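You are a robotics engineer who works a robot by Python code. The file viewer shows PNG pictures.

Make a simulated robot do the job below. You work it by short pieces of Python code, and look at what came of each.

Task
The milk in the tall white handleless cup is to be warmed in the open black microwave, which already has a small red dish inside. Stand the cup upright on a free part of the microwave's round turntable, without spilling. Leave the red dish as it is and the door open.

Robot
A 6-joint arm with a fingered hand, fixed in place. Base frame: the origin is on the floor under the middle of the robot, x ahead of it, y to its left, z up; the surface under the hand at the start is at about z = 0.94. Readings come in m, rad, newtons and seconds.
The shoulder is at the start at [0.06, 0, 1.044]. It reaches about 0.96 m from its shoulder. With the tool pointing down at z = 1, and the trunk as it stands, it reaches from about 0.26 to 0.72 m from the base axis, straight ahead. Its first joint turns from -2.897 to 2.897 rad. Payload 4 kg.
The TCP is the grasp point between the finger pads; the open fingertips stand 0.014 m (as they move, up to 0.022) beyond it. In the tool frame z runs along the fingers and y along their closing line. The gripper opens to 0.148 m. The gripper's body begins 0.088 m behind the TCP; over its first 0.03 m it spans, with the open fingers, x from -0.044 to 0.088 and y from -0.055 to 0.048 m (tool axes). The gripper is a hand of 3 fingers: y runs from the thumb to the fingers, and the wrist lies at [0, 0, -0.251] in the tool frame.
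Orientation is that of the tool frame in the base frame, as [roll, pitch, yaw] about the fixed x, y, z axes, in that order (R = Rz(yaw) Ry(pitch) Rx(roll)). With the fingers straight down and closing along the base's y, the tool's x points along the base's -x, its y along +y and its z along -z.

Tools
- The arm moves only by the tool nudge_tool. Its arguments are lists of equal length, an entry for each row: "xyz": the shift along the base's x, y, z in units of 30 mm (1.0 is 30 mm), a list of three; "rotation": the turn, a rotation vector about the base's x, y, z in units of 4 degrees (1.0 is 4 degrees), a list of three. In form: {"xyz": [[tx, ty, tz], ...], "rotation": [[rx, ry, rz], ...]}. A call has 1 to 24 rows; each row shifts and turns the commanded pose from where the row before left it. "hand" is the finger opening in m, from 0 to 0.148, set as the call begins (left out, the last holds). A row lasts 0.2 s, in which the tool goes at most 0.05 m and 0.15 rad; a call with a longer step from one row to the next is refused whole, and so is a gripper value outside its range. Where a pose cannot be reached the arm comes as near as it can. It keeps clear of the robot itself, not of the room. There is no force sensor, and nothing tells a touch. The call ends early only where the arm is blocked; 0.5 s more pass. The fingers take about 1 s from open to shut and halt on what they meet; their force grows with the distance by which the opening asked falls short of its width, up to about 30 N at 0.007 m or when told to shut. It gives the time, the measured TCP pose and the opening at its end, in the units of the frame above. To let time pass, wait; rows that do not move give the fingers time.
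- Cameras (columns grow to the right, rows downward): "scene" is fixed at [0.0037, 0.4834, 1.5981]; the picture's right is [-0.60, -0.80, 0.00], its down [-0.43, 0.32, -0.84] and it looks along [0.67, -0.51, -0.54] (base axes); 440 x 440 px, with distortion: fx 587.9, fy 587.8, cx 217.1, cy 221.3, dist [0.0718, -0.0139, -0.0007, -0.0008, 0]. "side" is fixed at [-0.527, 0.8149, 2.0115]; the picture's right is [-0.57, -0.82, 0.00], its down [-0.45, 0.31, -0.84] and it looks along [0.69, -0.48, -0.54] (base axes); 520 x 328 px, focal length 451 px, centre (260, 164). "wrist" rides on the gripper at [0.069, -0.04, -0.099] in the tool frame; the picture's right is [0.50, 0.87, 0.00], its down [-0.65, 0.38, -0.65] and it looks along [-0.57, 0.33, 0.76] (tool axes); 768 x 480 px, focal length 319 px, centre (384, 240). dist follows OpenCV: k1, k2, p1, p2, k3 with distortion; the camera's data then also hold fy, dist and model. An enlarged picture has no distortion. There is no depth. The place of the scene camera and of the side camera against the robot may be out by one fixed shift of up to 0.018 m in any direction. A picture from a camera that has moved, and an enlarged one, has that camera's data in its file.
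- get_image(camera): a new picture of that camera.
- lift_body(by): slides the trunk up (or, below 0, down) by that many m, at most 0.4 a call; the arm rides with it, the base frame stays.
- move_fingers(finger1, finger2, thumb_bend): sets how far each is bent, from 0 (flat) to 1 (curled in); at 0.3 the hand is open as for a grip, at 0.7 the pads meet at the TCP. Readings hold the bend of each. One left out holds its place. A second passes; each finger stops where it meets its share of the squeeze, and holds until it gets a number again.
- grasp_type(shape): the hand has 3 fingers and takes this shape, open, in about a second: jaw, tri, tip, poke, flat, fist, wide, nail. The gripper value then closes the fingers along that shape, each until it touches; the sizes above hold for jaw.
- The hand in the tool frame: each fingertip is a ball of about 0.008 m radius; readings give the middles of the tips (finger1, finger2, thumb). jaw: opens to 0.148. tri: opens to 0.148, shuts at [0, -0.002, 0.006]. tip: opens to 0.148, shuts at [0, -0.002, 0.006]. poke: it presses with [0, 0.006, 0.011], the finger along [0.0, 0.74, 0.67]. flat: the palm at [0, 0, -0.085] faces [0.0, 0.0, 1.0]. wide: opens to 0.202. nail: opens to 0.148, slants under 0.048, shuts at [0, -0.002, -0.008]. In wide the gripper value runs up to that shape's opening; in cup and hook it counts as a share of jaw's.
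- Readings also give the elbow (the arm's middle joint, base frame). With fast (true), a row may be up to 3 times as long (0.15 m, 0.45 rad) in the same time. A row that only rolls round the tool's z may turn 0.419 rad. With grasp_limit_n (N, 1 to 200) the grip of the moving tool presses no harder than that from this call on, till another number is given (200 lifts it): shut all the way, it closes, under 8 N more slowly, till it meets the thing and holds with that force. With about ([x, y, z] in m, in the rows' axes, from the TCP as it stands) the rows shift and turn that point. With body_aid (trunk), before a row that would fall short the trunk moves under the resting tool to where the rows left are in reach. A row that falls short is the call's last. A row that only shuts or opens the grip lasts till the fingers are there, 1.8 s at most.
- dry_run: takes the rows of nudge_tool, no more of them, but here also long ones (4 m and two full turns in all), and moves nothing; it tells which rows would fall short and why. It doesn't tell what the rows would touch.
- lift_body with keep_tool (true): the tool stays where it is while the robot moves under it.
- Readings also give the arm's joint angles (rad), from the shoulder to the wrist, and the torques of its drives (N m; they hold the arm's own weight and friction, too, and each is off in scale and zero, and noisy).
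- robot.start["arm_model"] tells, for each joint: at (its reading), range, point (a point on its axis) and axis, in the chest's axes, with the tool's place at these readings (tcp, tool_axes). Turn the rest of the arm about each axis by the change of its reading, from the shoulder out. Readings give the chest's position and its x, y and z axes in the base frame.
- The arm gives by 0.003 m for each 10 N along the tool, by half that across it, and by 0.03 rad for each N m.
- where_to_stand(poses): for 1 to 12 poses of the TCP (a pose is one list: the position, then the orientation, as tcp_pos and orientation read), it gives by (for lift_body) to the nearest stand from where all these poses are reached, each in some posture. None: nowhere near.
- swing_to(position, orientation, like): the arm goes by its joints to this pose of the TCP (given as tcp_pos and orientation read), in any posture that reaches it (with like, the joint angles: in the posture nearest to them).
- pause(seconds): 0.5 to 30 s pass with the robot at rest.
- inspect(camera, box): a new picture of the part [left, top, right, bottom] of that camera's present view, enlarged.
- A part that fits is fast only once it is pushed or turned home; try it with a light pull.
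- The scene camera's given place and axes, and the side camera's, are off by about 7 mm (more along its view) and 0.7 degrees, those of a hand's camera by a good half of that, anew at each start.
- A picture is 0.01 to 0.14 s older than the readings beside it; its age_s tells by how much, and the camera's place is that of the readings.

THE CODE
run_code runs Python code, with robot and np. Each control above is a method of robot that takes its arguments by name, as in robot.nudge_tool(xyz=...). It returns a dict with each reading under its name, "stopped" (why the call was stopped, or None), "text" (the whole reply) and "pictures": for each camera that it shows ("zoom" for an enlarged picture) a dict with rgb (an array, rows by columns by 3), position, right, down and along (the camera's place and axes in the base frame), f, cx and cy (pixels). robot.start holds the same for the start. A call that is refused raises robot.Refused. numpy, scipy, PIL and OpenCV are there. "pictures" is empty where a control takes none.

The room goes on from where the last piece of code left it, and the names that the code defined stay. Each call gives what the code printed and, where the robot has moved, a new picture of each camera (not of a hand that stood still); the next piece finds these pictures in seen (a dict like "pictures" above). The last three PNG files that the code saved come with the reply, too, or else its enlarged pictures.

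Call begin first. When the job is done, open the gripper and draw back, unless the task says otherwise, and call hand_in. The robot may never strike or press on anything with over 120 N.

Request:
begin()

```text
The code runs in /workdir/runs/start0.
time: 0.0
tcp_pos: [0.3905, 0.0078, 1.2276]
orientation: [-3.141, 0.0, 3.14]
finger_gap: 0.1478
shape: jaw
bend: [0.3, 0.3, 0.3]
fingertips: [[0.0717, 0.0412, 0.0066], [-0.0707, 0.0409, 0.006], [0.0, -0.0815, 0.0057]]
joint angles: [-0.021, -0.045, 0.0, 1.604, -0.623, 1.927, -2.173]
joint torques: [0.01, -7.49, -0.14, -6.64, 0.03, -0.02, -0.04]
elbow: [0.0784, 0.0007, 1.4362]
trunk travel left (down, up): [-0.475, 0.115]
chest position: [-0.0008, -0.0004, 1.0436]
chest axes: [[1.0, 0.0, 0.0001], [0.0, 1.0, -0.0004], [-0.0001, 0.0004, 1.0]]
at 0 s; pictures: scene, wrist, side
```

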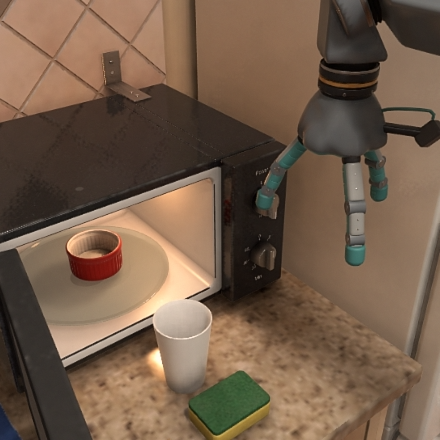

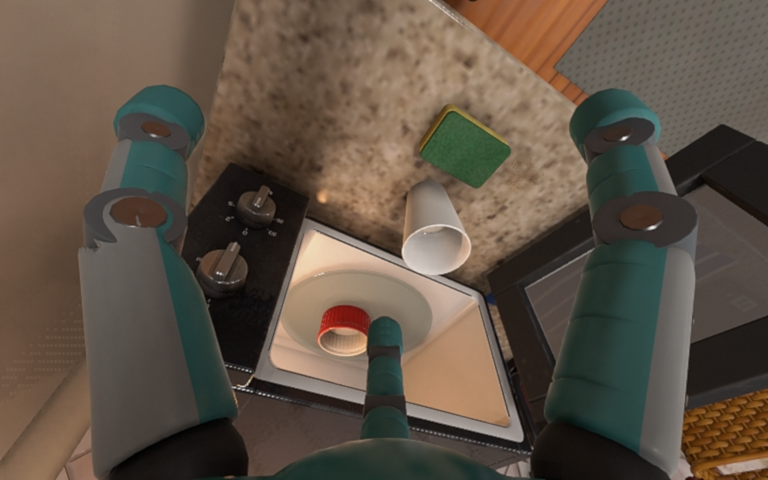

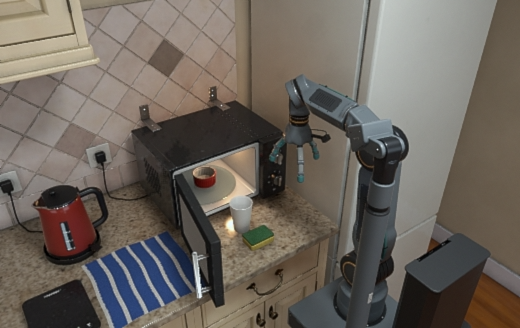

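```python
import pprint
s=robot.start
for k,v in s.items():
    if k not in('pictures','text'): print(k, v)
for c,p in s['pictures'].items():
    print(c,{k:v for k,v in p.items() if k!='rgb'})
from PIL import Image
for c,p in s['pictures'].items():
    im=Image.fromarray(p['rgb']); im.resize((im.width*2,im.height*2),Image.LANCZOS).save(f'{c}0.png')
```

```text
stopped None
time 0.0
tcp_pos [0.3905, 0.0078, 1.2276]
orientation [-3.141, 0.0, 3.14]
finger_gap 0.1478
shape jaw
bend [0.3, 0.3, 0.3]
fingertips [[0.0717, 0.0412, 0.0066], [-0.0707, 0.0409, 0.006], [0.0, -0.0815, 0.0057]]
joint angles [-0.021, -0.045, 0.0, 1.604, -0.623, 1.927, -2.173]
joint torques [0.01, -7.49, -0.14, -6.64, 0.03, -0.02, -0.04]
elbow [0.0784, 0.0007, 1.4362]
trunk travel left (down, up) [-0.475, 0.115]
chest position [-0.0008, -0.0004, 1.0436]
chest axes [[1.0, 0.0, 0.0001], [0.0, 1.0, -0.0004], [-0.0001, 0.0004, 1.0]]
arm_model {'at': [-0.02129, -0.0459, 0.0, 1.60448, -0.62308, 1.92719, -2.17259], 'range': [[-2.86234, 2.86234], [-1.46608, 2.05949], [0.0, 0.0], [0.03491, 2.56563], [-2.86234, 2.86234], [-2.86234, 2.86234], [-3.00197, 3.00197]], 'point': [[0.0601, -0.0004, -0.1655], [0.0601, -0.0004, 0.0005], [0.0547, -0.0006, 0.118], [0.0797, -0.0002, 0.394], [0.179, 0.0019, 0.4328], [0.391, 0.0064, 0.4353], [0.3911, 0.0065, 0.3653]], 'axis': [[-0.0001, 0.0004, -1.0], [-0.0212, 0.9998, 0.0004], [0.0, 0.0, 0.0], [-0.0212, 0.9998, 0.0004], [0.9997, 0.0212, 0.0121], [0.4912, 0.714, -0.4989], [0.0006, 0.0013, -1.0]], 'slides': [False, False, False, False, False, False, False], 'tcp': [0.3912, 0.0068, 0.1847], 'tool_axes': [[-1.0, 0.001, -0.0006], [0.001, 1.0, 0.0013], [0.0006, 0.0013, -1.0]]}
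scene {'position': array([0.0037, 0.4834, 1.5981]), 'right': array([-0.6003, -0.7998,  0.    ]), 'down': array([-0.4299,  0.3227, -0.8432]), 'along': array([ 0.6744, -0.5062, -0.5375]), 'f': 587.9, 'cx': 217.1, 'cy': 221.3, 'fy': 587.8, 'dist': array([ 0.0718, -0.0139, -0.0007, -0.0008,  0.    ]), 'model': 'radial', 'age_s': 0.038}
wrist {'position': array([ 0.3241, -0.0323,  1.3248]), 'right': array([-4.992e-01,  8.664e-01, -3.000e-04]), 'down': array([0.656 , 0.3781, 0.6533]), 'along': array([ 0.5661,  0.326 , -0.7571]), 'f': 318.6, 'cx': 384.0, 'cy': 240.0, 'age_s': 0.04}
side {'position': array([-0.527 ,  0.8149,  2.0115]), 'right': array([-0.569 , -0.8223,  0.    ]), 'down': array([-0.447 ,  0.3093, -0.8393]), 'along': array([ 0.6902, -0.4776, -0.5436]), 'f': 450.6, 'cx': 260.0, 'cy': 164.0, 'age_s': 0.021}
at 0 s; pictures: scene0.png, wrist0.png, side0.png
```

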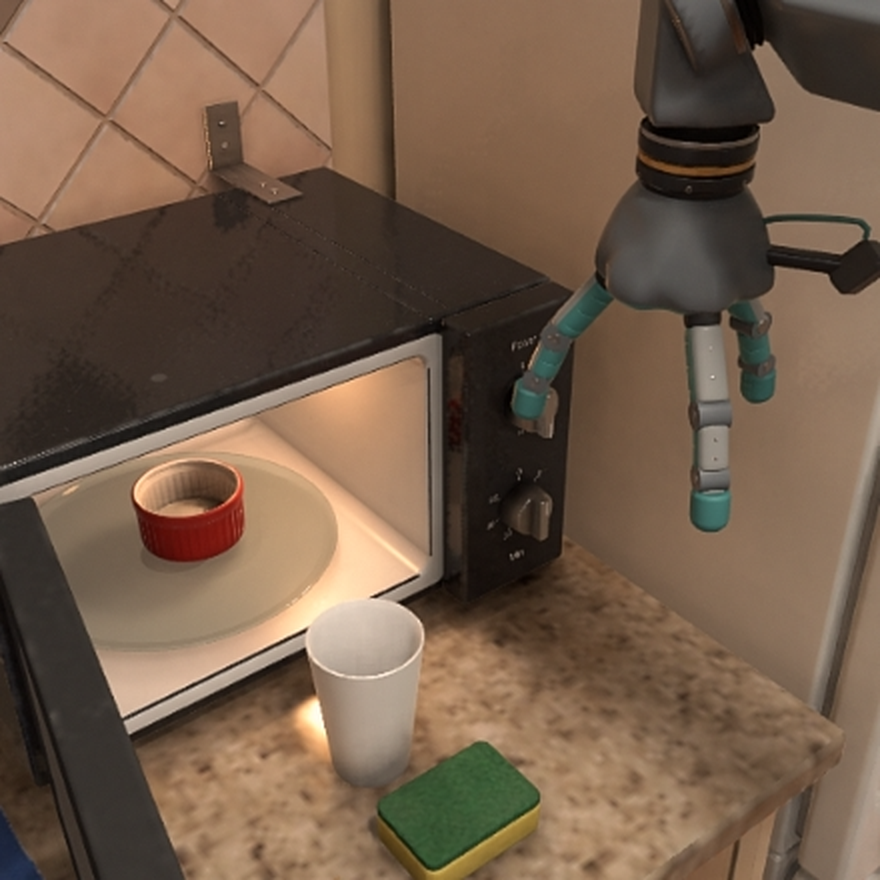

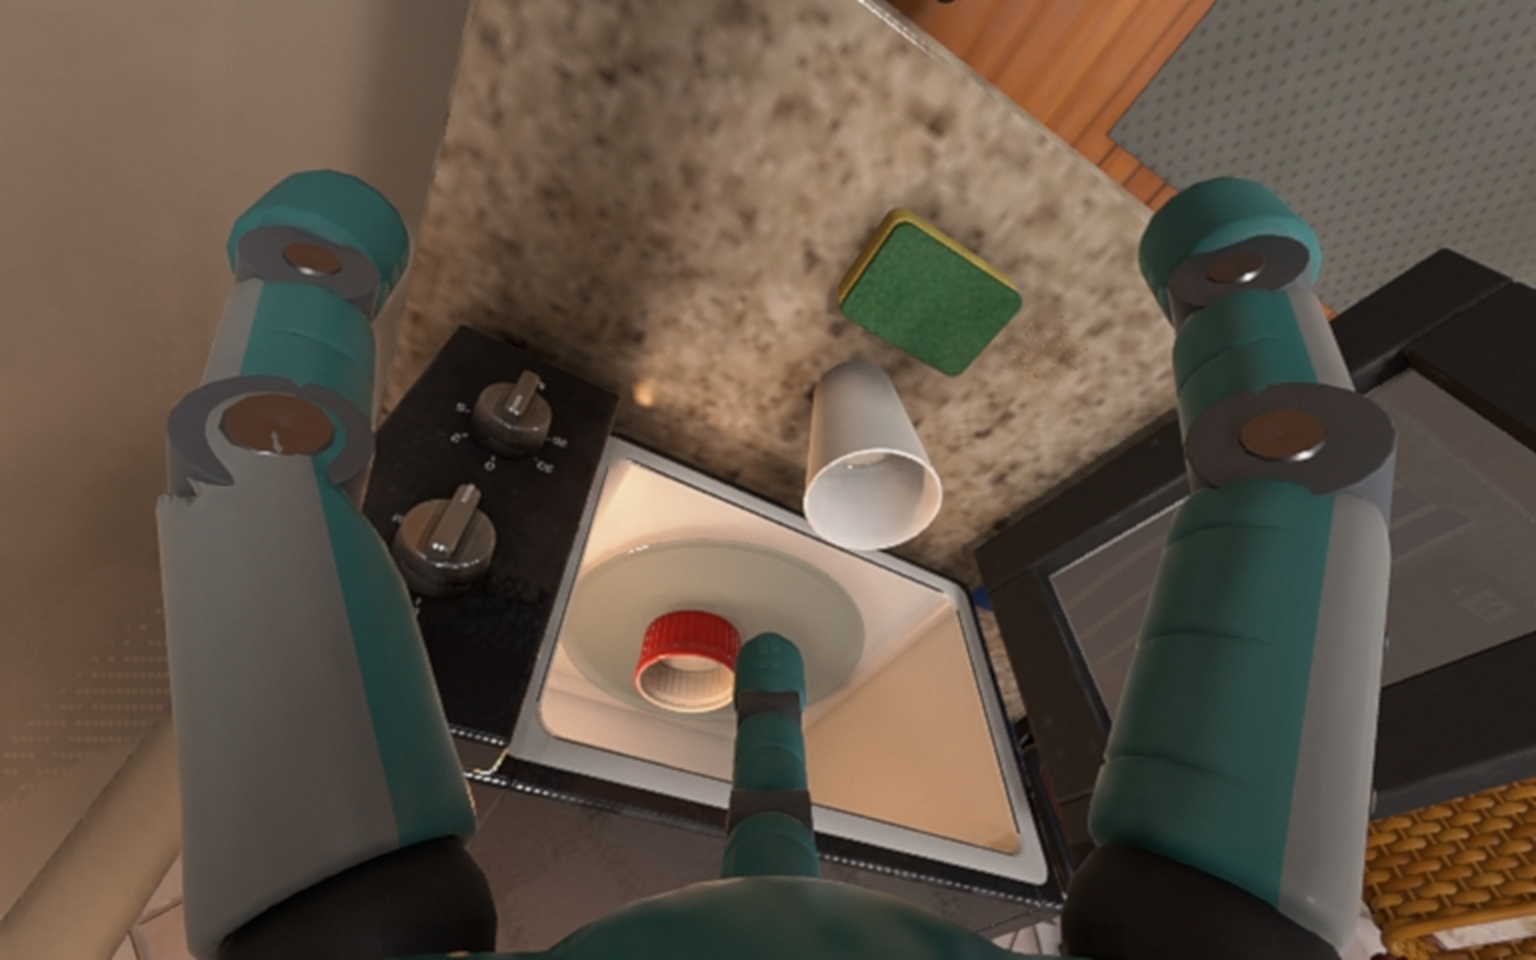

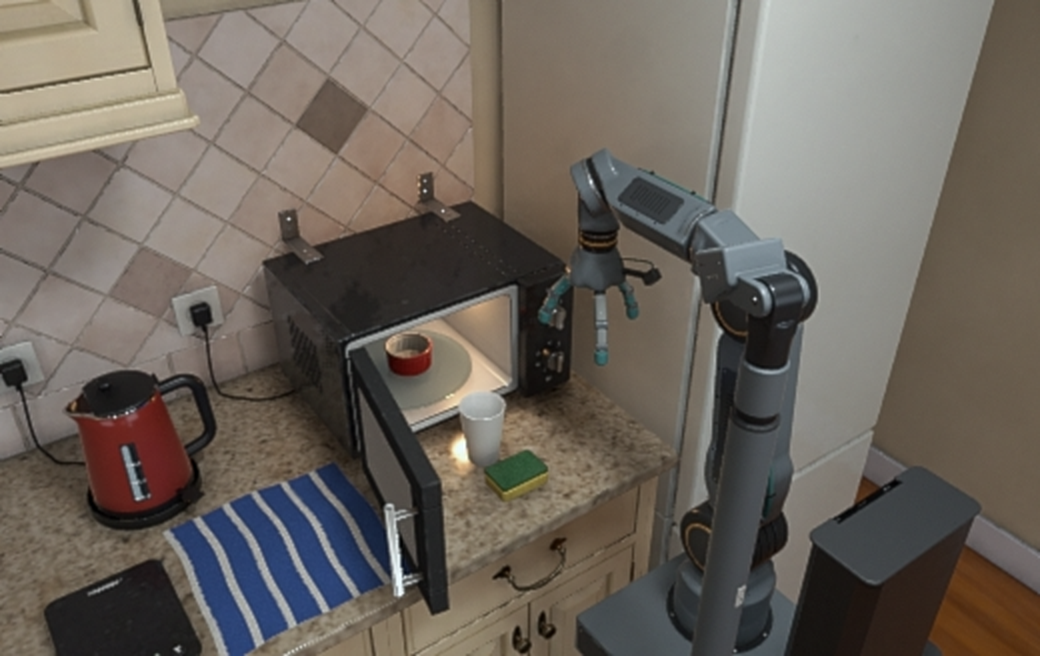

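```python
import cv2
from scipy.spatial.transform import Rotation as Rot
def ray(p,u,v):
    if 'dist' in p and p.get('dist') is not None and np.any(p['dist']):
        K=np.array([[p['f'],0,p['cx']],[0,p.get('fy',p['f']),p['cy']],[0,0,1]])
        x,y=cv2.undistortPoints(np.array([[[u,v]]],float),K,np.array(p['dist'],float))[0,0]
    else:
        x,y=(u-p['cx'])/p['f'],(v-p['cy'])/p['f']
    d=x*np.array(p['right'])+y*np.array(p['down'])+np.array(p['along'])
    return np.array(p['position'],float),d/np.linalg.norm(d)
def proj(p,X):
    X=np.atleast_2d(X)-np.array(p['position'])
    c=np.stack([X@p['right'],X@p['down'],X@p['along']],1)
    x,y=c[:,0]/c[:,2],c[:,1]/c[:,2]
    if 'dist' in p and p.get('dist') is not None:
        k1,k2,p1,p2,k3=p['dist']; r2=x*x+y*y; g=1+k1*r2+k2*r2**2+k3*r2**3
        x,y=x*g+2*p1*x*y+p2*(r2+2*x*x), y*g+p1*(r2+2*y*y)+2*p2*x*y
    return np.stack([p['cx']+p['f']*x,p['cy']+p.get('fy',p['f'])*y],1)
def tri(*obs):
    A=np.zeros((3,3));b=np.zeros(3);rs=[]
    for p,u,v in obs:
        o,d=ray(p,u,v);M=np.eye(3)-np.outer(d,d);A+=M;b+=M@o;rs.append((o,M))
    X=np.linalg.solve(A,b)
    return X.round(4),[round(float(np.linalg.norm(M@(X-o))),4) for o,M in rs]
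def onz(p,u,v,z):
    o,d=ray(p,u,v);return (o+d*(z-o[2])/d[2]).round(4)
def onplane(p,u,v,P,n):
    o,d=ray(p,u,v);n=np.array(n,float);return (o+d*((np.array(P)-o)@n)/(d@n)).round(4)
S0=robot.start['pictures']
z1=robot.inspect(camera='scene',box=[130,280,250,400])['pictures']['zoom']
z2=robot.inspect(camera='scene',box=[0,140,250,390])['pictures']['zoom']
z3=robot.inspect(camera='wrist',box=[240,160,560,460])['pictures']['zoom']
for z in (z1,z2,z3): print(z['rgb'].shape,{k:v for k,v in z.items() if k!='rgb'})
```

```text
(440, 440, 3) {'position': array([0.0037, 0.4834, 1.5981]), 'right': array([-0.6003, -0.7998,  0.    ]), 'down': array([-0.4299,  0.3227, -0.8432]), 'along': array([ 0.6744, -0.5062, -0.5375]), 'f': 2160.4, 'cx': 319.0, 'cy': -214.4, 'age_s': 0.038}
(440, 440, 3) {'position': array([0.0037, 0.4834, 1.5981]), 'right': array([-0.6003, -0.7998,  0.    ]), 'down': array([-0.4299,  0.3227, -0.8432]), 'along': array([ 0.6744, -0.5062, -0.5375]), 'f': 1038.6, 'cx': 380.6, 'cy': 143.3, 'age_s': 0.038}
(480, 768, 3) {'position': array([ 0.3241, -0.0323,  1.3248]), 'right': array([-4.992e-01,  8.664e-01, -3.000e-04]), 'down': array([0.656 , 0.3781, 0.6533]), 'along': array([ 0.5661,  0.326 , -0.7571]), 'f': 509.8, 'cx': 358.4, 'cy': 128.0, 'age_s': 0.04}
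at 0 s; pictures: 002_zoom.png, 003_zoom.png, 004_zoom.png
```

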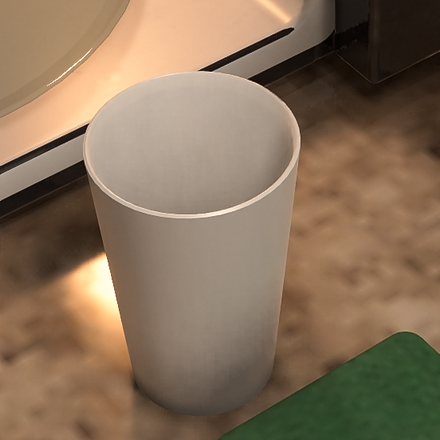

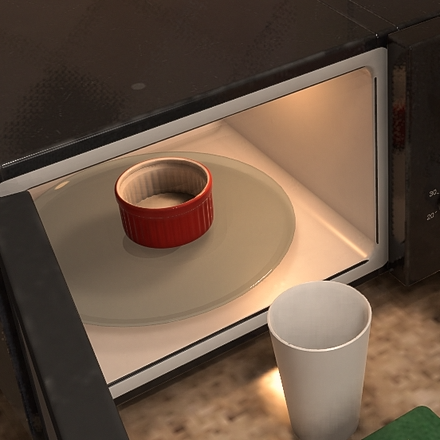

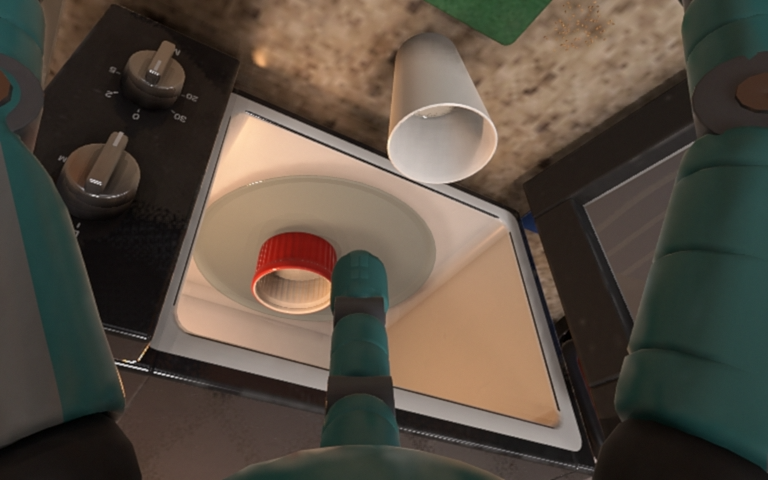

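```python
print('cup rim',tri((z1,192,144),(z3,442,143),(S0['side'],241,202.5)))
print('cup rim',tri((z1,192,144),(z3,442,143)))
print('frame TR',tri((z2,386,48),(z3,152,346)))
print('frame BR',tri((z2,387,262),(z3,232,92)))
print('dish rim',tri((z2,163,184),(z3,293,287)))
print('sponge corner',tri((S0['scene'],241,370),(S0['wrist'],420,152)), tri((S0['scene'],189,403),(S0['wrist'],478,188)),tri((S0['scene'],270,398),(S0['wrist'],451,110)),tri((S0['scene'],215,435),(S0['wrist'],511,150)))
print('finger tips')
R=Rot.from_euler('xyz',s['orientation']).as_matrix()
for t in s['fingertips']:
    X=np.array(s['tcp_pos'])+R@np.array(t); print(X,proj(S0['scene'],X),proj(S0['wrist'],X),proj(S0['side'],X))
```

```text
cup rim (array([0.5262, 0.156 , 1.0429]), [0.0044, 0.0083, 0.0097])
cup rim (array([0.5206, 0.1524, 1.0439]), [0.004, 0.004])
frame TR (array([0.6303, 0.0069, 1.1887]), [0.0032, 0.0032])
frame BR (array([0.623 , 0.0072, 0.9596]), [0.005, 0.005])
dish rim (array([0.7939, 0.1539, 1.0179]), [0.0038, 0.0038])
sponge corner (array([0.4573, 0.0944, 0.961 ]), [0.0058, 0.0058]) (array([0.4577, 0.188 , 0.9609]), [0.0022, 0.0022]) (array([0.3961, 0.0949, 0.9623]), [0.0038, 0.0038]) (array([0.3972, 0.1887, 0.9585]), [0.0026, 0.0026])
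finger tips
[0.3188657  0.04911022 1.22097558] [[364.08611027 260.64039204]] [[612.16614406 113.78174048]] [[308.48459023 179.85311636]]
[0.46126504 0.04858378 1.22157576] [[275.90915259 205.57700379]] [[386.86105705 332.91381965]] [[280.6831343  159.18362432]]
[ 0.39037019 -0.07370326  1.2219483 ] [[386.43860383 198.38803185]] [[168.47842811 116.87682729]] [[323.25601357 157.26002301]]
at 0 s; pictures: none, as the robot has not moved
```

```python
def show(r):
    print({k:r[k] for k in ('stopped','time','tcp_pos','orientation','finger_gap','bend','fingertips','joint angles') if k in r})
FZ={}
for b in (0.4,0.5,0.6):
    r=robot.move_fingers(finger1=b,finger2=b,thumb_bend=b); print(b,r['finger_gap'],r['bend'],r['fingertips'])
    FZ[b]=(r,robot.inspect(camera='scene',box=[240,50,440,280])['pictures']['zoom'])
```

```text
0.4 0.0953 [0.4, 0.4, 0.38] [[0.0549, 0.0324, 0.0065], [-0.0554, 0.0324, 0.0063], [0.0002, -0.0642, 0.0066]]
0.5 0.0639 [0.5, 0.5, 0.5] [[0.0399, 0.0235, 0.0061], [-0.0403, 0.0235, 0.0068], [0.0005, -0.0466, 0.006]]
0.6 0.0313 [0.6, 0.6, 0.6] [[0.0231, 0.0128, 0.0058], [-0.0232, 0.0131, 0.0063], [0.0002, -0.0273, 0.0053]]
at 3 s; pictures: scene, wrist, side, 006_zoom.png, 008_zoom.png, 010_zoom.png
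```

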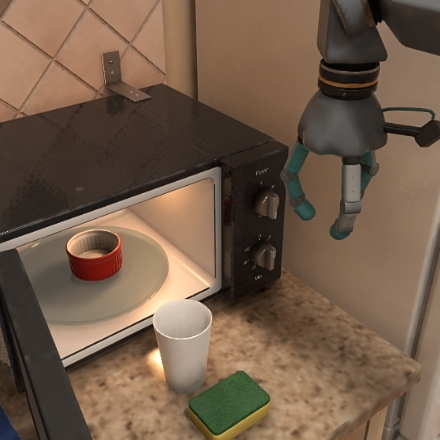

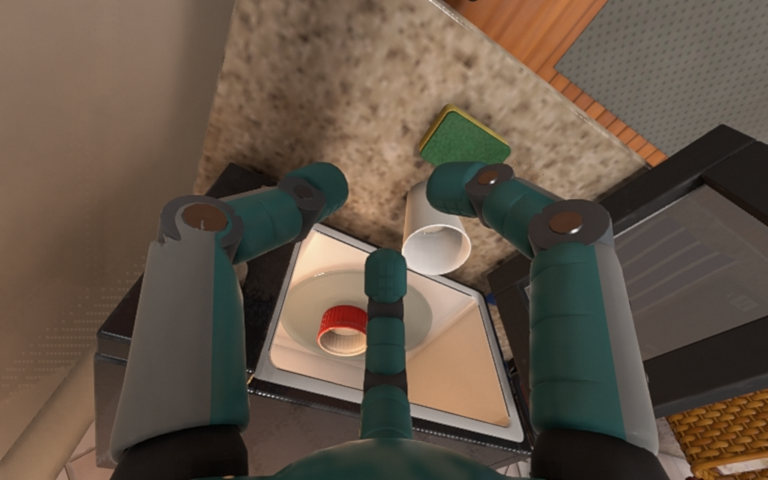

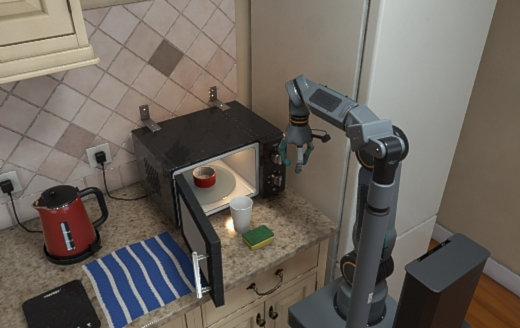

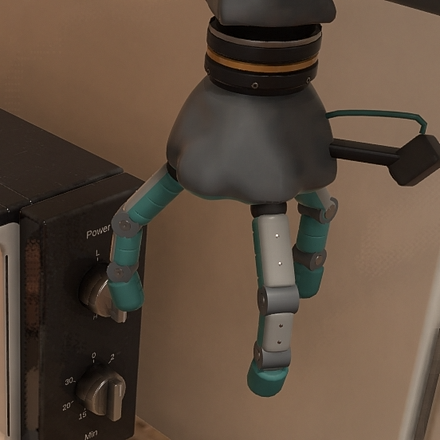

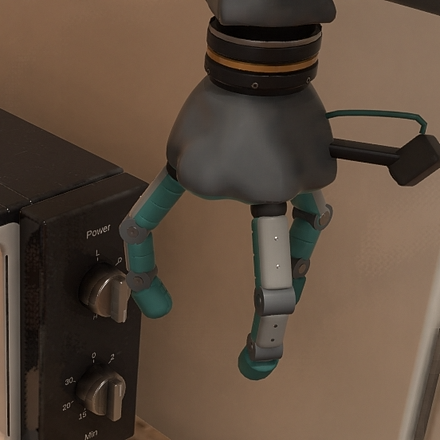

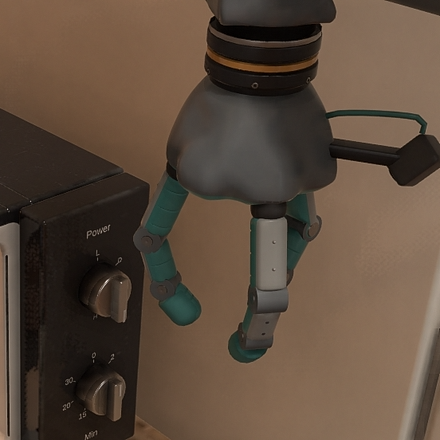

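```python
last={'r':robot.start}
def pose(r=None):
    r=r or last['r']
    return np.array(r['tcp_pos']),Rot.from_euler('xyz',r['orientation'])
def rows_to(p1,R1,step=0.02,astep=0.08,p0=None,R0=None,ease=False):
    if p0 is None: p0,R0=pose()
    dp=np.array(p1)-p0; dr=(R1*R0.inv()).as_rotvec()
    n=int(max(1,np.ceil(np.linalg.norm(dp)/step),np.ceil(np.linalg.norm(dr)/astep)))
    if ease:
        n=int(np.ceil(n*1.5))+1
        t=np.linspace(0,1,n+1); w=np.diff(0.5-0.5*np.cos(np.pi*t))
    else: w=np.ones(n)/n
    return [list(dp*k/0.03) for k in w],[list(dr*k/np.radians(4)) for k in w]
def go(p1,R1=None,step=0.02,astep=0.08,ease=False,**kw):
    if R1 is None: R1=pose()[1]
    X,Q=rows_to(p1,R1,step,astep,ease=ease)
    for i in range(0,len(X),24):
        r=robot.nudge_tool(xyz=X[i:i+24],rotation=Q[i:i+24],**kw); last['r']=r
        if r['stopped']: print('STOPPED',r['stopped']);break
    p,R=pose(); print('at',p,np.round(r['orientation'],3),'err',np.round(p-p1,4),round(float((R*R1.inv()).magnitude()),4),'q',r['joint angles'],'chest z',r['chest position'][2])
    return r
def fing(a,b,c):
    r=robot.move_fingers(finger1=a,finger2=b,thumb_bend=c); last['r']=r; print(r['bend'],r['fingertips'],r['finger_gap']); return r
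V=[]
def snap(name):
    r=robot.get_image(camera='wrist'); w=r['pictures']['wrist']
    r2=robot.get_image(camera='scene'); 
    V.append(dict(name=name,r=r,w=w,sc=r2['pictures']['scene'],last=last['r']))
    Image.fromarray(w['rgb']).save(f'v_{name}.png'); return w
fing(0.3,0.3,0.3)
p0,R0=pose()
snap('a'); print([k for k in V[0]['r']])
go([0.40,0.15,1.23],R0); snap('b')
go([0.45,0.12,1.26],Rot.from_rotvec([0,0,-0.6])*R0); snap('c')
```

```text
[0.31, 0.31, 0.32] [[0.0697, 0.0394, 0.0065], [-0.0689, 0.0396, 0.0064], [-0.0012, -0.0783, 0.0065]] 0.1224
['stopped', 'text', 'taken', 'pictures']
at [0.4015 0.1498 1.231 ] [-3.141  0.     3.14 ] err [ 0.0015 -0.0002  0.001 ] 0.0 q [-0.412, 0.061, 0.0, 1.471, -0.644, 1.965, -1.801] chest z 1.0436
at [0.4497 0.1199 1.2579] [-3.141e+00 -1.000e-03  2.541e+00] err [-0.0003 -0.0001 -0.0021] 0.0014 q [-0.297, 0.175, 0.0, 1.237, -0.745, 2.15, -1.419] chest z 1.0436
at 10 s; pictures: scene, wrist, side, v_a.png, v_b.png, v_c.png
```

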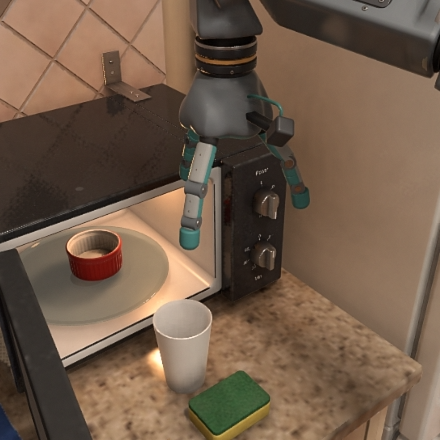

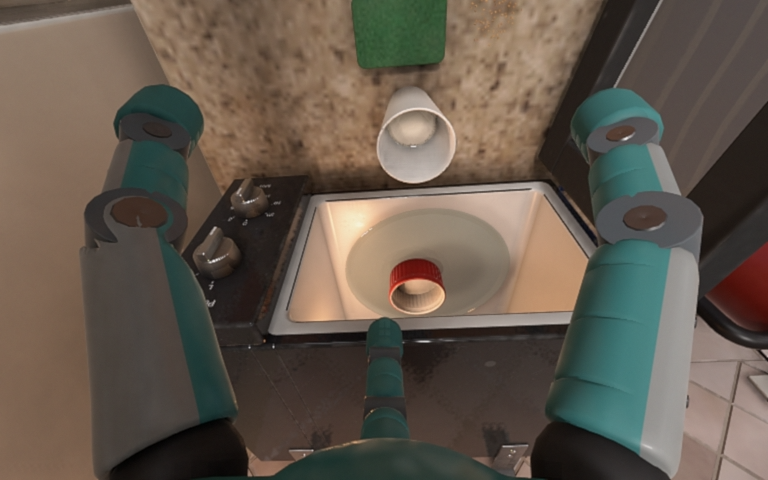

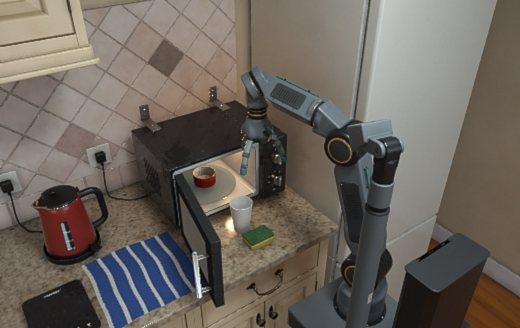

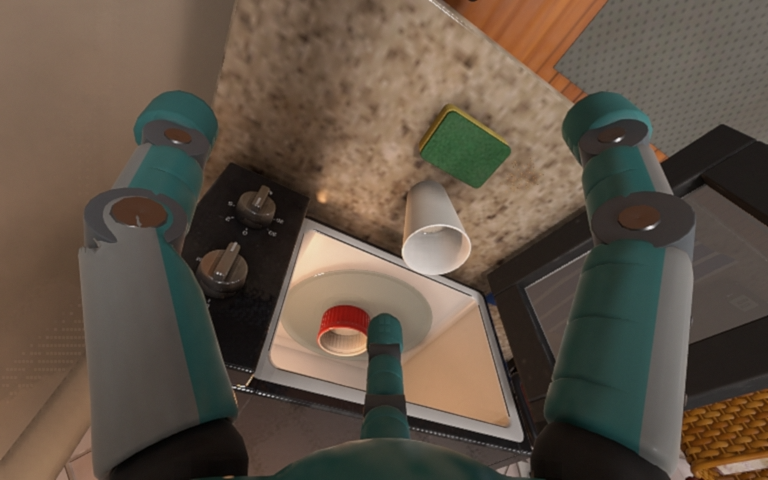

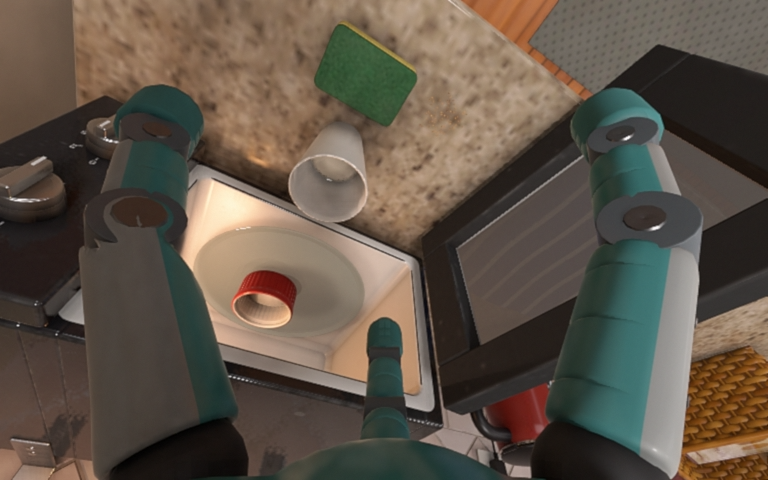

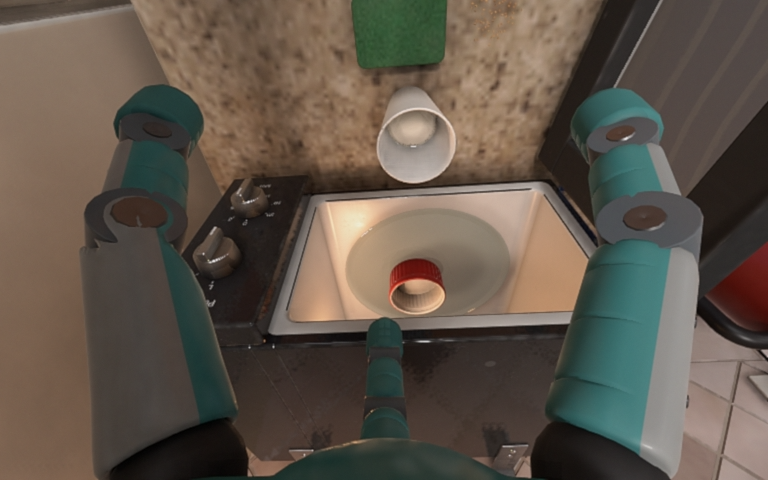

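```python
from scipy.optimize import least_squares
AM=robot.start['arm_model']
Q0=np.array(AM['at']);PT=np.array(AM['point']);AX=np.array(AM['axis']);RG=np.array(AM['range'])
def fk(q,cz=1.0436):
    Rr=Rot.identity();t=np.zeros(3);pts=[]
    for i in range(7):
        pts.append(Rr.apply(PT[i])+t)
        if i==2: continue
        Ri=Rot.from_rotvec(AX[i]/np.linalg.norm(AX[i])*(q[i]-Q0[i]))
        t=t+Rr.apply(PT[i]-Ri.apply(PT[i])); Rr=Rr*Ri
    c=np.array([-0.0008,-0.0004,cz])
    return Rr.apply(AM['tcp'])+t+c, Rr*Rot.from_matrix(np.array(AM['tool_axes']).T), np.array(pts)+c
p,R,_=fk(last['r']['joint angles']); print(p,R.as_euler('xyz'),pose()[0])
idx=[0,1,3,4,5,6]
def ik(p,R,q0,cz=1.0436):
    def f(x):
        q=np.zeros(7);q[idx]=x;pp,RR,_=fk(q,cz);return np.r_[pp-p,0.3*(RR*R.inv()).as_rotvec()]
    x0=np.clip(np.array(q0)[idx],RG[idx,0]+1e-3,RG[idx,1]-1e-3)
    s=least_squares(f,x0,bounds=(RG[idx,0],RG[idx,1]));q=np.zeros(7);q[idx]=s.x
    return q,np.linalg.norm(s.fun)
def Rside(tilt,yaw=0,roll=0):
    # tool z forward (tilted down), tool x up
    B=Rot.from_matrix(np.array([[0,0,1],[0,-1,0],[1,0,0]]).T)
    return Rot.from_euler('z',yaw,degrees=True)*Rot.from_euler('y',tilt,degrees=True)*B*Rot.from_euler('z',roll,degrees=True)
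print(Rside(15).as_matrix().round(2))
rng=np.random.default_rng(0)
for cz in (1.0436,0.9,0.8):
  for P in ([0.46,0.13,1.02],[0.69,0.16,1.06]):
    sols=[]
    for k in range(14):
        q,e=ik(np.array(P),Rside(15),[-0.4,0.3,0,1.8,*rng.uniform(-2.8,2.8,3)],cz)
        if e<1e-3 and not any(np.abs(q-s_).max()<0.05 for s_ in sols): sols.append(q)
    print(cz,P,[s_.round(2).tolist() for s_ in sols],fk(sols[0],cz)[2][3].round(3) if sols else None)
```

```text
[0.44825506 0.118451   1.25952459] [-3.14095447e+00 -2.71540751e-03  2.54055277e+00] [0.4497 0.1199 1.2579]
[[ 0.26  0.    0.97]
 [ 0.   -1.    0.  ]
 [ 0.97  0.   -0.26]]
1.0436 [0.46, 0.13, 1.02] [] None
1.0436 [0.69, 0.16, 1.06] [[-0.39, 0.51, 0.0, 2.07, 0.79, -0.94, 1.53], [-0.39, 0.51, 0.0, 2.07, -2.85, 0.94, -2.11]] [0.265 0.084 1.369]
0.9 [0.46, 0.13, 1.02] [] None
0.9 [0.69, 0.16, 1.06] [[-0.39, 0.27, 0.0, 1.89, 1.06, -0.56, 0.97], [-0.39, 0.27, 0.0, 1.89, -2.37, 0.56, -2.46]] [0.19  0.053 1.268]
0.8 [0.46, 0.13, 1.02] [[-0.69, -0.33, 0.0, 2.34, 1.64, -0.78, 0.58], [-0.69, -0.33, 0.0, 2.34, -1.91, 0.78, -2.96]] [-0.012 -0.06   1.183]
0.8 [0.69, 0.16, 1.06] [[-0.39, 0.19, 0.0, 1.67, 1.66, -0.44, 0.24]] [0.162 0.042 1.178]
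at 10 s; pictures: none, as the robot has not moved
```

```python
from scipy.spatial.transform import Slerp
def simpath(way,q):
    for (pa,Ra,ca),(pb,Rb,cb) in zip(way[:-1],way[1:]):
        sl=Slerp([0,1],Rot.concatenate([Ra,Rb]));mx=0
        for t in np.linspace(0,1,9)[1:]:
            q2,e=ik(np.array(pa)*(1-t)+np.array(pb)*t,sl(t),q,ca*(1-t)+cb*t);mx=max(mx,e);q=q2
        pts=fk(q,cb)[2]
        print(np.round(pb,3),cb,'q',q.round(2),'err',round(mx,4),'elbow',pts[3].round(3),'wrist',pts[5].round(3))
    return q
p,R=pose()
way=[(p,R,1.0436),([0.44,0.08,1.24],Rside(90,20,120),1.0436),([0.45,0.08,1.22],Rside(55,20,120),1.0436),([0.45,0.08,1.22],Rside(55,20,120),0.80),
([0.45,0.09,1.15],Rside(30,20,120),0.80),([0.45,0.09,1.10],Rside(13,20,120),0.80),([0.45,0.10,1.005],Rside(13,20,120),0.80),([0.525,0.127,1.005],Rside(13,20,120),0.80),([0.525,0.127,1.06],Rside(13,20,120),0.80),([0.55,0.15,1.06],Rside(13,5,120),0.80),([0.69,0.16,1.05],Rside(13,5,120),0.80)]
simpath(way,last['r']['joint angles'])
print()
way2=[(a,b,0.74 if c<1 else c) for a,b,c in way]
simpath(way2,last['r']['joint angles'])
print((Rside(90,20,120)*R.inv()).as_rotvec())
```

```text
[0.44 0.08 1.24] 1.0436 q [-0.36  0.02  0.    1.59 -0.63  1.73 -3.  ] err 0.0707 elbow [0.101 0.014 1.436] wrist [0.394 0.123 1.462]
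[0.45 0.08 1.22] 1.0436 q [-0.2  -0.25  0.    1.97 -0.2   0.94 -3.  ] err 0.0601 elbow [ 0.002 -0.013  1.434] wrist [0.309 0.051 1.423]
[0.45 0.08 1.22] 0.8 q [-0.35 -0.14  0.    1.18 -0.61  1.67 -3.  ] err 0.0668 elbow [ 0.043 -0.007  1.194] wrist [0.277 0.079 1.385]
[0.45 0.09 1.15] 0.8 q [-0.2  -0.39  0.    1.77 -0.09  0.84 -3.  ] err 0.0558 elbow [-0.052 -0.023  1.178] wrist [0.241 0.035 1.275]
[0.45 0.09 1.1 ] 0.8 q [-0.24 -0.51  0.    2.2   0.29  0.15 -3.  ] err 0.025 elbow [-0.093 -0.038  1.162] wrist [0.212 0.036 1.162]
[0.45  0.1   1.005] 0.8 q [-0.11 -0.44  0.    2.49 -0.68 -0.39 -1.82] err 0.0265 elbow [-0.072 -0.015  1.172] wrist [0.221 0.016 1.061]
[0.525 0.127 1.005] 0.8 q [-0.19 -0.21  0.    2.33 -0.37 -0.41 -2.1 ] err 0.0 elbow [ 0.015 -0.009  1.192] wrist [0.296 0.043 1.061]
[0.525 0.127 1.06 ] 0.8 q [-0.19 -0.26  0.    2.19 -0.86 -0.23 -1.69] err 0.0 elbow [-0.005 -0.013  1.189] wrist [0.296 0.043 1.116]
[0.55 0.15 1.06] 0.8 q [-0.36 -0.16  0.    2.19  0.68 -0.4  -3.  ] err 0.0368 elbow [ 0.035 -0.01   1.194] wrist [0.312 0.095 1.089]
[0.69 0.16 1.05] 0.8 q [-0.29  0.17  0.    1.82  0.61 -0.32 -3.  ] err 0.0344 elbow [0.159 0.029 1.18 ] wrist [0.447 0.115 1.088]

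[0.44 0.08 1.24] 1.0436 q [-0.36  0.02  0.    1.59 -0.63  1.73 -3.  ] err 0.0707 elbow [0.101 0.014 1.436] wrist [0.394 0.123 1.462]
[0.45 0.08 1.22] 1.0436 q [-0.2  -0.25  0.    1.97 -0.2   0.94 -3.  ] err 0.0601 elbow [ 0.002 -0.013  1.434] wrist [0.309 0.051 1.423]
[0.45 0.08 1.22] 0.74 q [-0.39 -0.1   0.    1.   -0.69  1.77 -3.  ] err 0.0905 elbow [ 0.057 -0.002  1.134] wrist [0.262 0.082 1.358]
[0.45 0.09 1.15] 0.74 q [-0.21 -0.33  0.    1.53 -0.19  1.04 -3.  ] err 0.0772 elbow [-0.031 -0.021  1.124] wrist [0.239 0.038 1.272]
[0.45 0.09 1.1 ] 0.74 q [-0.21 -0.49  0.    2.    0.19  0.35 -3.  ] err 0.0208 elbow [-0.089 -0.032  1.104] wrist [0.214 0.032 1.159]
[0.45  0.1   1.005] 0.74 q [-0.28 -0.49  0.    2.3   0.36  0.01 -3.  ] err 0.0231 elbow [-0.088 -0.044  1.104] wrist [0.212 0.043 1.068]
[0.525 0.127 1.005] 0.74 q [-0.19 -0.26  0.    2.17 -0.93 -0.22 -1.62] err 0.0 elbow [-0.006 -0.013  1.129] wrist [0.296 0.043 1.061]
[0.525 0.127 1.06 ] 0.74 q [-0.19 -0.28  0.    2.01 -1.96 -0.2  -0.59] err 0.0 elbow [-0.013 -0.015  1.128] wrist [0.296 0.043 1.116]
[0.55 0.15 1.06] 0.74 q [-0.48 -0.18  0.    1.93 -1.51  0.45 -1.26] err 0.0363 elbow [ 0.029 -0.017  1.133] wrist [0.307 0.129 1.116]
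[0.69 0.16 1.05] 0.74 q [-0.35  0.16  0.    1.58 -1.4   0.3  -1.32] err 0.0 elbow [0.152 0.032 1.122] wrist [0.447 0.139 1.106]
[ 1.10909018e-03 -8.22256103e-04  1.99685550e+00]
at 10 s; pictures: none, as the robot has not moved
```

```python
tail=[([0.45,0.09,1.10],Rside(13,20,120)),([0.45,0.10,1.005],Rside(13,20,120)),([0.525,0.127,1.005],Rside(13,20,120)),([0.525,0.127,1.06],Rside(13,20,120)),([0.55,0.14,1.06],Rside(13,10,120)),([0.69,0.16,1.05],Rside(13,10,120))]
for cz in (0.58,0.62,0.66,0.86):
    print('cz',cz)
    for P,Rr in tail:
        best=None
        for q4 in (-2.5,-1.2,0,1.2,2.5):
            q,e=ik(np.array(P),Rr,[-0.3,-0.2,0,1.8,q4,0.6,-1.0],cz)
            if q[5]>0 and (best is None or e<best[1]): best=(q,e)
        if best is None: print('none');continue
        q,e=best;pts=fk(q,cz)[2]
        print(P,q.round(2),round(e,4),pts[3].round(2),pts[5].round(2))
```

```text
cz 0.58
[0.45, 0.09, 1.1] [-0.18 -0.33  0.    1.36 -0.06  0.9  -3.  ] 0.0176 [-0.03 -0.02  0.96] [0.22 0.03 1.16]
[0.45, 0.1, 1.005] [-0.2  -0.44  0.    1.77  0.1   0.56 -3.  ] 0.0123 [-0.07 -0.03  0.95] [0.22 0.03 1.06]
[0.525, 0.127, 1.005] [-0.22 -0.25  0.    1.64  0.13  0.49 -3.  ] 0.0071 [ 0.   -0.01  0.97] [0.29 0.05 1.06]
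[0.525, 0.127, 1.06] [-0.21 -0.2   0.    1.41  0.04  0.69 -3.  ] 0.0051 [ 0.02 -0.01  0.97] [0.29 0.05 1.12]
[0.55, 0.14, 1.06] [-0.38 -0.12  0.    1.35 -0.53  0.71 -2.47] 0.0 [ 0.05 -0.01  0.97] [0.31 0.1  1.12]
[0.69, 0.16, 1.05] [-0.3   0.25  0.    0.92 -0.39  0.74 -2.62] 0.0 [0.19 0.04 0.95] [0.45 0.12 1.11]
cz 0.62
[0.45, 0.09, 1.1] [-0.18 -0.39  0.    1.55  0.01  0.75 -3.  ] 0.0172 [-0.05 -0.02  1.  ] [0.22 0.03 1.16]
[0.45, 0.1, 1.005] [-0.21 -0.47  0.    1.92  0.16  0.43 -3.  ] 0.0138 [-0.08 -0.03  0.99] [0.22 0.03 1.06]
[0.525, 0.127, 1.005] [-0.24 -0.27  0.    1.79  0.2   0.35 -3.  ] 0.0098 [-0.01 -0.02  1.01] [0.29 0.05 1.06]
[0.525, 0.127, 1.06] [-0.22 -0.24  0.    1.58  0.11  0.54 -3.  ] 0.0064 [ 0.   -0.01  1.01] [0.29 0.05 1.12]
[0.55, 0.14, 1.06] [-0.38 -0.17  0.    1.52 -0.57  0.56 -2.33] 0.0 [ 0.03 -0.01  1.01] [0.31 0.1  1.12]
[0.69, 0.16, 1.05] [-0.3   0.2   0.    1.14 -0.4   0.55 -2.5 ] 0.0 [0.17 0.03 1.  ] [0.45 0.12 1.11]
cz 0.66
[0.45, 0.09, 1.1] [-0.18 -0.43  0.    1.71  0.07  0.62 -3.  ] 0.0177 [-0.07 -0.02  1.03] [0.21 0.03 1.16]
[0.45, 0.1, 1.005] [-0.23 -0.49  0.    2.05  0.22  0.29 -3.  ] 0.016 [-0.09 -0.04  1.02] [0.21 0.04 1.06]
[0.525, 0.127, 1.005] [-0.25 -0.29  0.    1.92  0.26  0.21 -3.  ] 0.0135 [-0.01 -0.02  1.05] [0.29 0.06 1.06]
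[0.525, 0.127, 1.06] [-0.23 -0.27  0.    1.73  0.17  0.4  -3.  ] 0.0087 [-0.01 -0.02  1.05] [0.29 0.05 1.12]
[0.55, 0.14, 1.06] [-0.38 -0.19  0.    1.68 -0.68  0.43 -2.15] 0.0 [ 0.02 -0.02  1.05] [0.31 0.1  1.12]
[0.69, 0.16, 1.05] [-0.3   0.16  0.    1.32 -0.46  0.39 -2.35] 0.0 [0.16 0.03 1.04] [0.45 0.12 1.11]
cz 0.86
[0.45, 0.09, 1.1] [-0.05 -0.47  0.    2.39  1.82  0.36  1.57] 0.0 [-0.09 -0.01  1.23] [0.22 0.01 1.16]
[0.45, 0.1, 1.005] [-0.1  -0.34  0.    2.57  2.41  0.52  0.87] 0.0195 [-0.04 -0.01  1.24] [0.23 0.02 1.08]
[0.525, 0.127, 1.005] [-0.19 -0.11  0.    2.47  2.67  0.66  0.57] 0.0 [ 0.05 -0.    1.25] [0.3  0.04 1.06]
[0.525, 0.127, 1.06] [-0.19 -0.2   0.    2.34  2.58  0.43  0.8 ] 0.0 [ 0.02 -0.01  1.25] [0.3  0.04 1.12]
[0.55, 0.14, 1.06] [-0.38 -0.13  0.    2.27 -2.72  0.45 -0.05] 0.0 [ 0.05 -0.01  1.25] [0.31 0.1  1.12]
[0.69, 0.16, 1.05] [-0.3   0.22  0.    1.89 -2.86  0.39  0.1 ] 0.0007 [0.18 0.03 1.24] [0.45 0.12 1.11]
at 10 s; pictures: none, as the robot has not moved
```

```python
p,R=pose()
way=[(p,R,1.0436),([0.44,0.08,1.24],Rside(90,10,170),1.0436),([0.46,0.08,1.21],Rside(60,10,170),1.0436),([0.46,0.08,1.21],Rside(60,10,170),0.80),([0.47,0.08,1.15],Rside(40,10,140),0.80),([0.47,0.08,1.15],Rside(40,10,140),0.62),([0.47,0.1,1.12],Rside(15,10,120),0.62)]
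simpath(way,last['r']['joint angles'])
go([0.44,0.08,1.24],Rside(90,10,170),step=0.03,astep=0.1);snap('d')
go([0.46,0.08,1.21],Rside(60,10,170),step=0.03,astep=0.1);snap('e')
```

```text
[0.44 0.08 1.24] 1.0436 q [-0.21  0.11  0.    1.38 -0.67  2.02 -2.38] err 0.0 elbow [0.139 0.016 1.43 ] wrist [0.44  0.08  1.491]
[0.46 0.08 1.21] 1.0436 q [-0.21 -0.17  0.    1.89 -0.3   1.05 -1.98] err 0.0 elbow [ 0.03  -0.007  1.437] wrist [0.337 0.058 1.427]
[0.46 0.08 1.21] 0.8 q [-0.21  0.11  0.    0.7  -0.84  2.27 -2.54] err 0.0 elbow [0.14  0.016 1.186] wrist [0.337 0.058 1.427]
[0.47 0.08 1.15] 0.8 q [-0.21 -0.26  0.    1.55 -0.35  1.15 -2.54] err 0.0 elbow [-0.002 -0.014  1.189] wrist [0.281 0.047 1.311]
[0.47 0.08 1.15] 0.62 q [-0.22  0.17  0.    0.32 -0.79  2.17 -3.  ] err 0.0156 elbow [0.161 0.022 1.   ] wrist [0.272 0.046 1.293]
[0.47 0.1  1.12] 0.62 q [-0.33 -0.29  0.    1.38 -0.45  0.88 -2.65] err 0.0033 elbow [-0.013 -0.026  1.007] wrist [0.232 0.058 1.185]
at [0.4399 0.0797 1.2407] [ 3.139e+00 -1.000e-03 -2.792e+00] err [-0.0001 -0.0003  0.0007] 0.0028 q [-0.202, 0.108, 0.0, 1.381, -0.674, 2.028, -2.395] chest z 1.0436
at [0.4597 0.0786 1.2117] [-3.042  0.522 -2.768] err [-0.0003 -0.0014  0.0017] 0.0073 q [-0.206, -0.18, 0.0, 1.895, -0.3, 1.047, -1.984] chest z 1.0436
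at 14 s; pictures: scene, wrist, side, v_d.png, v_e.png
```

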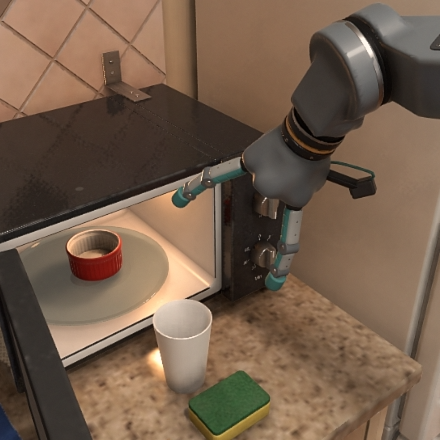

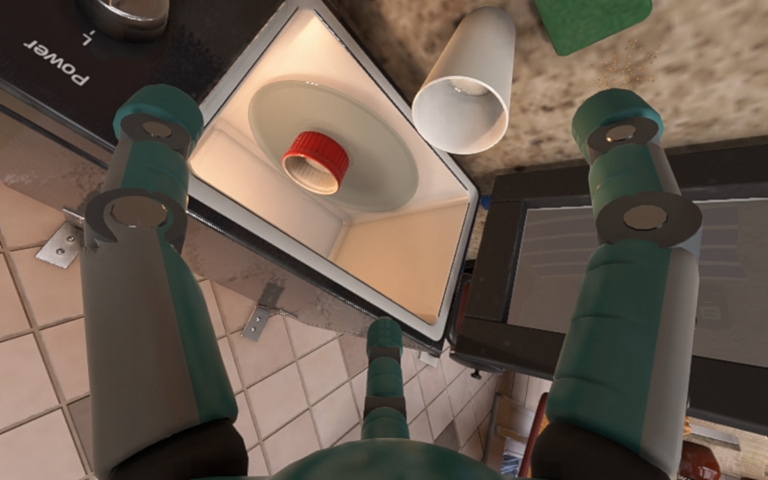

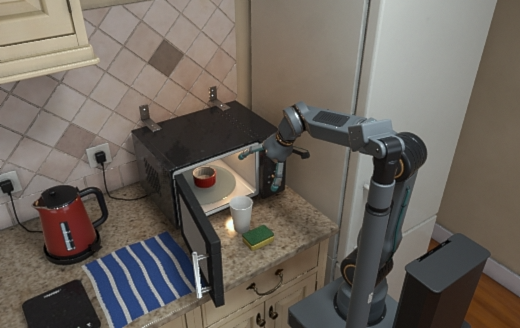

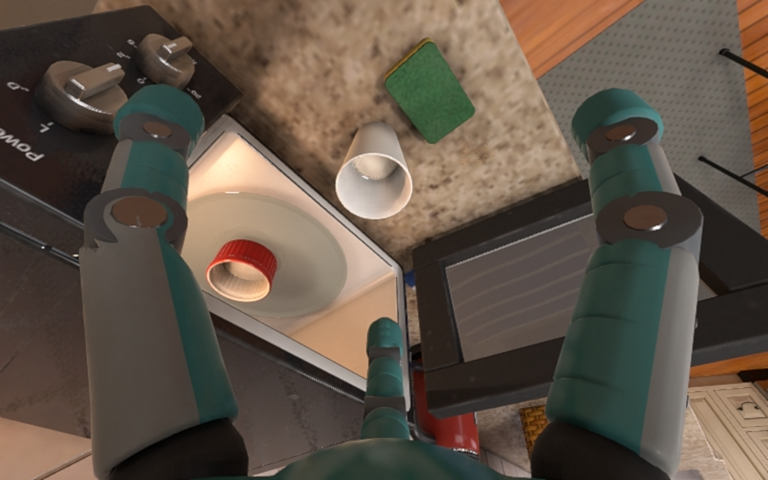

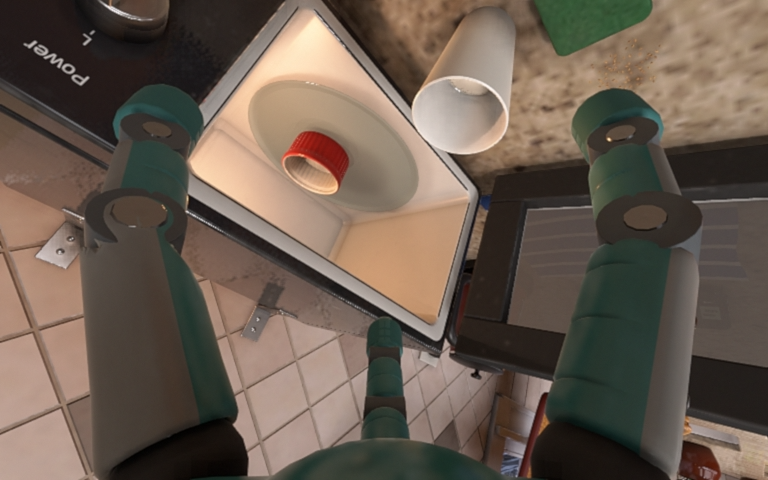

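```python
def lift(by):
    r=robot.lift_body(by=by,keep_tool=True); last['r']=r; print('lift',r['stopped'],r['tcp_pos'],r['orientation'],r['joint angles'],r['chest position']); return r
p,R=pose()
way=[(p,R,1.0436),(p,R,0.85),([0.46,0.09,1.15],Rside(35,8,150),0.85),([0.46,0.09,1.15],Rside(35,8,150),0.70),([0.46,0.1,1.12],Rside(15,8,120),0.70),([0.46,0.1,1.12],Rside(15,8,120),0.62)]
simpath(way,last['r']['joint angles'])
lift(-0.19)
go([0.46,0.09,1.15],Rside(35,8,150),step=0.03,astep=0.08);snap('f')
lift(-0.15)
```

```text
[0.46  0.079 1.212] 0.85 q [-0.21 -0.03  0.    1.09 -0.62  1.88 -2.32] err 0.0 elbow [0.086 0.004 1.244] wrist [0.335 0.056 1.428]
[0.46 0.09 1.15] 0.85 q [-0.31 -0.35  0.    1.85 -0.43  0.82 -2.05] err 0.0 elbow [-0.037 -0.031  1.231] wrist [0.257 0.061 1.294]
[0.46 0.09 1.15] 0.7 q [-0.31 -0.18  0.    1.18 -0.55  1.41 -2.35] err 0.0 elbow [ 0.026 -0.011  1.093] wrist [0.257 0.061 1.294]
[0.46 0.1  1.12] 0.7 q [-0.4  -0.41  0.    1.74 -0.65  0.65 -2.3 ] err 0.0 elbow [-0.051 -0.047  1.076] wrist [0.22  0.066 1.185]
[0.46 0.1  1.12] 0.62 q [-0.4  -0.31  0.    1.39 -0.6   0.92 -2.54] err 0.0 elbow [-0.018 -0.033  1.006] wrist [0.22  0.066 1.185]
lift None [0.46, 0.0785, 1.2118] [-3.042, 0.52, -2.768] [-0.206, -0.037, 0.0, 1.122, -0.602, 1.85, -2.302] [0.0005, 0.0009, 0.8556]
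at [0.4605 0.0907 1.1496] [-2.522  0.787 -2.213] err [ 0.0005  0.0007 -0.0004] 0.0018 q [-0.305, -0.356, 0.0, 1.866, -0.424, 0.808, -2.046] chest z 0.8558
lift None [0.4606, 0.0905, 1.1499] [-2.522, 0.787, -2.213] [-0.304, -0.19, 0.0, 1.199, -0.545, 1.401, -2.346] [0.0011, -0.0007, 0.7041]
at 23 s; pictures: scene, wrist, side, v_f.png
```

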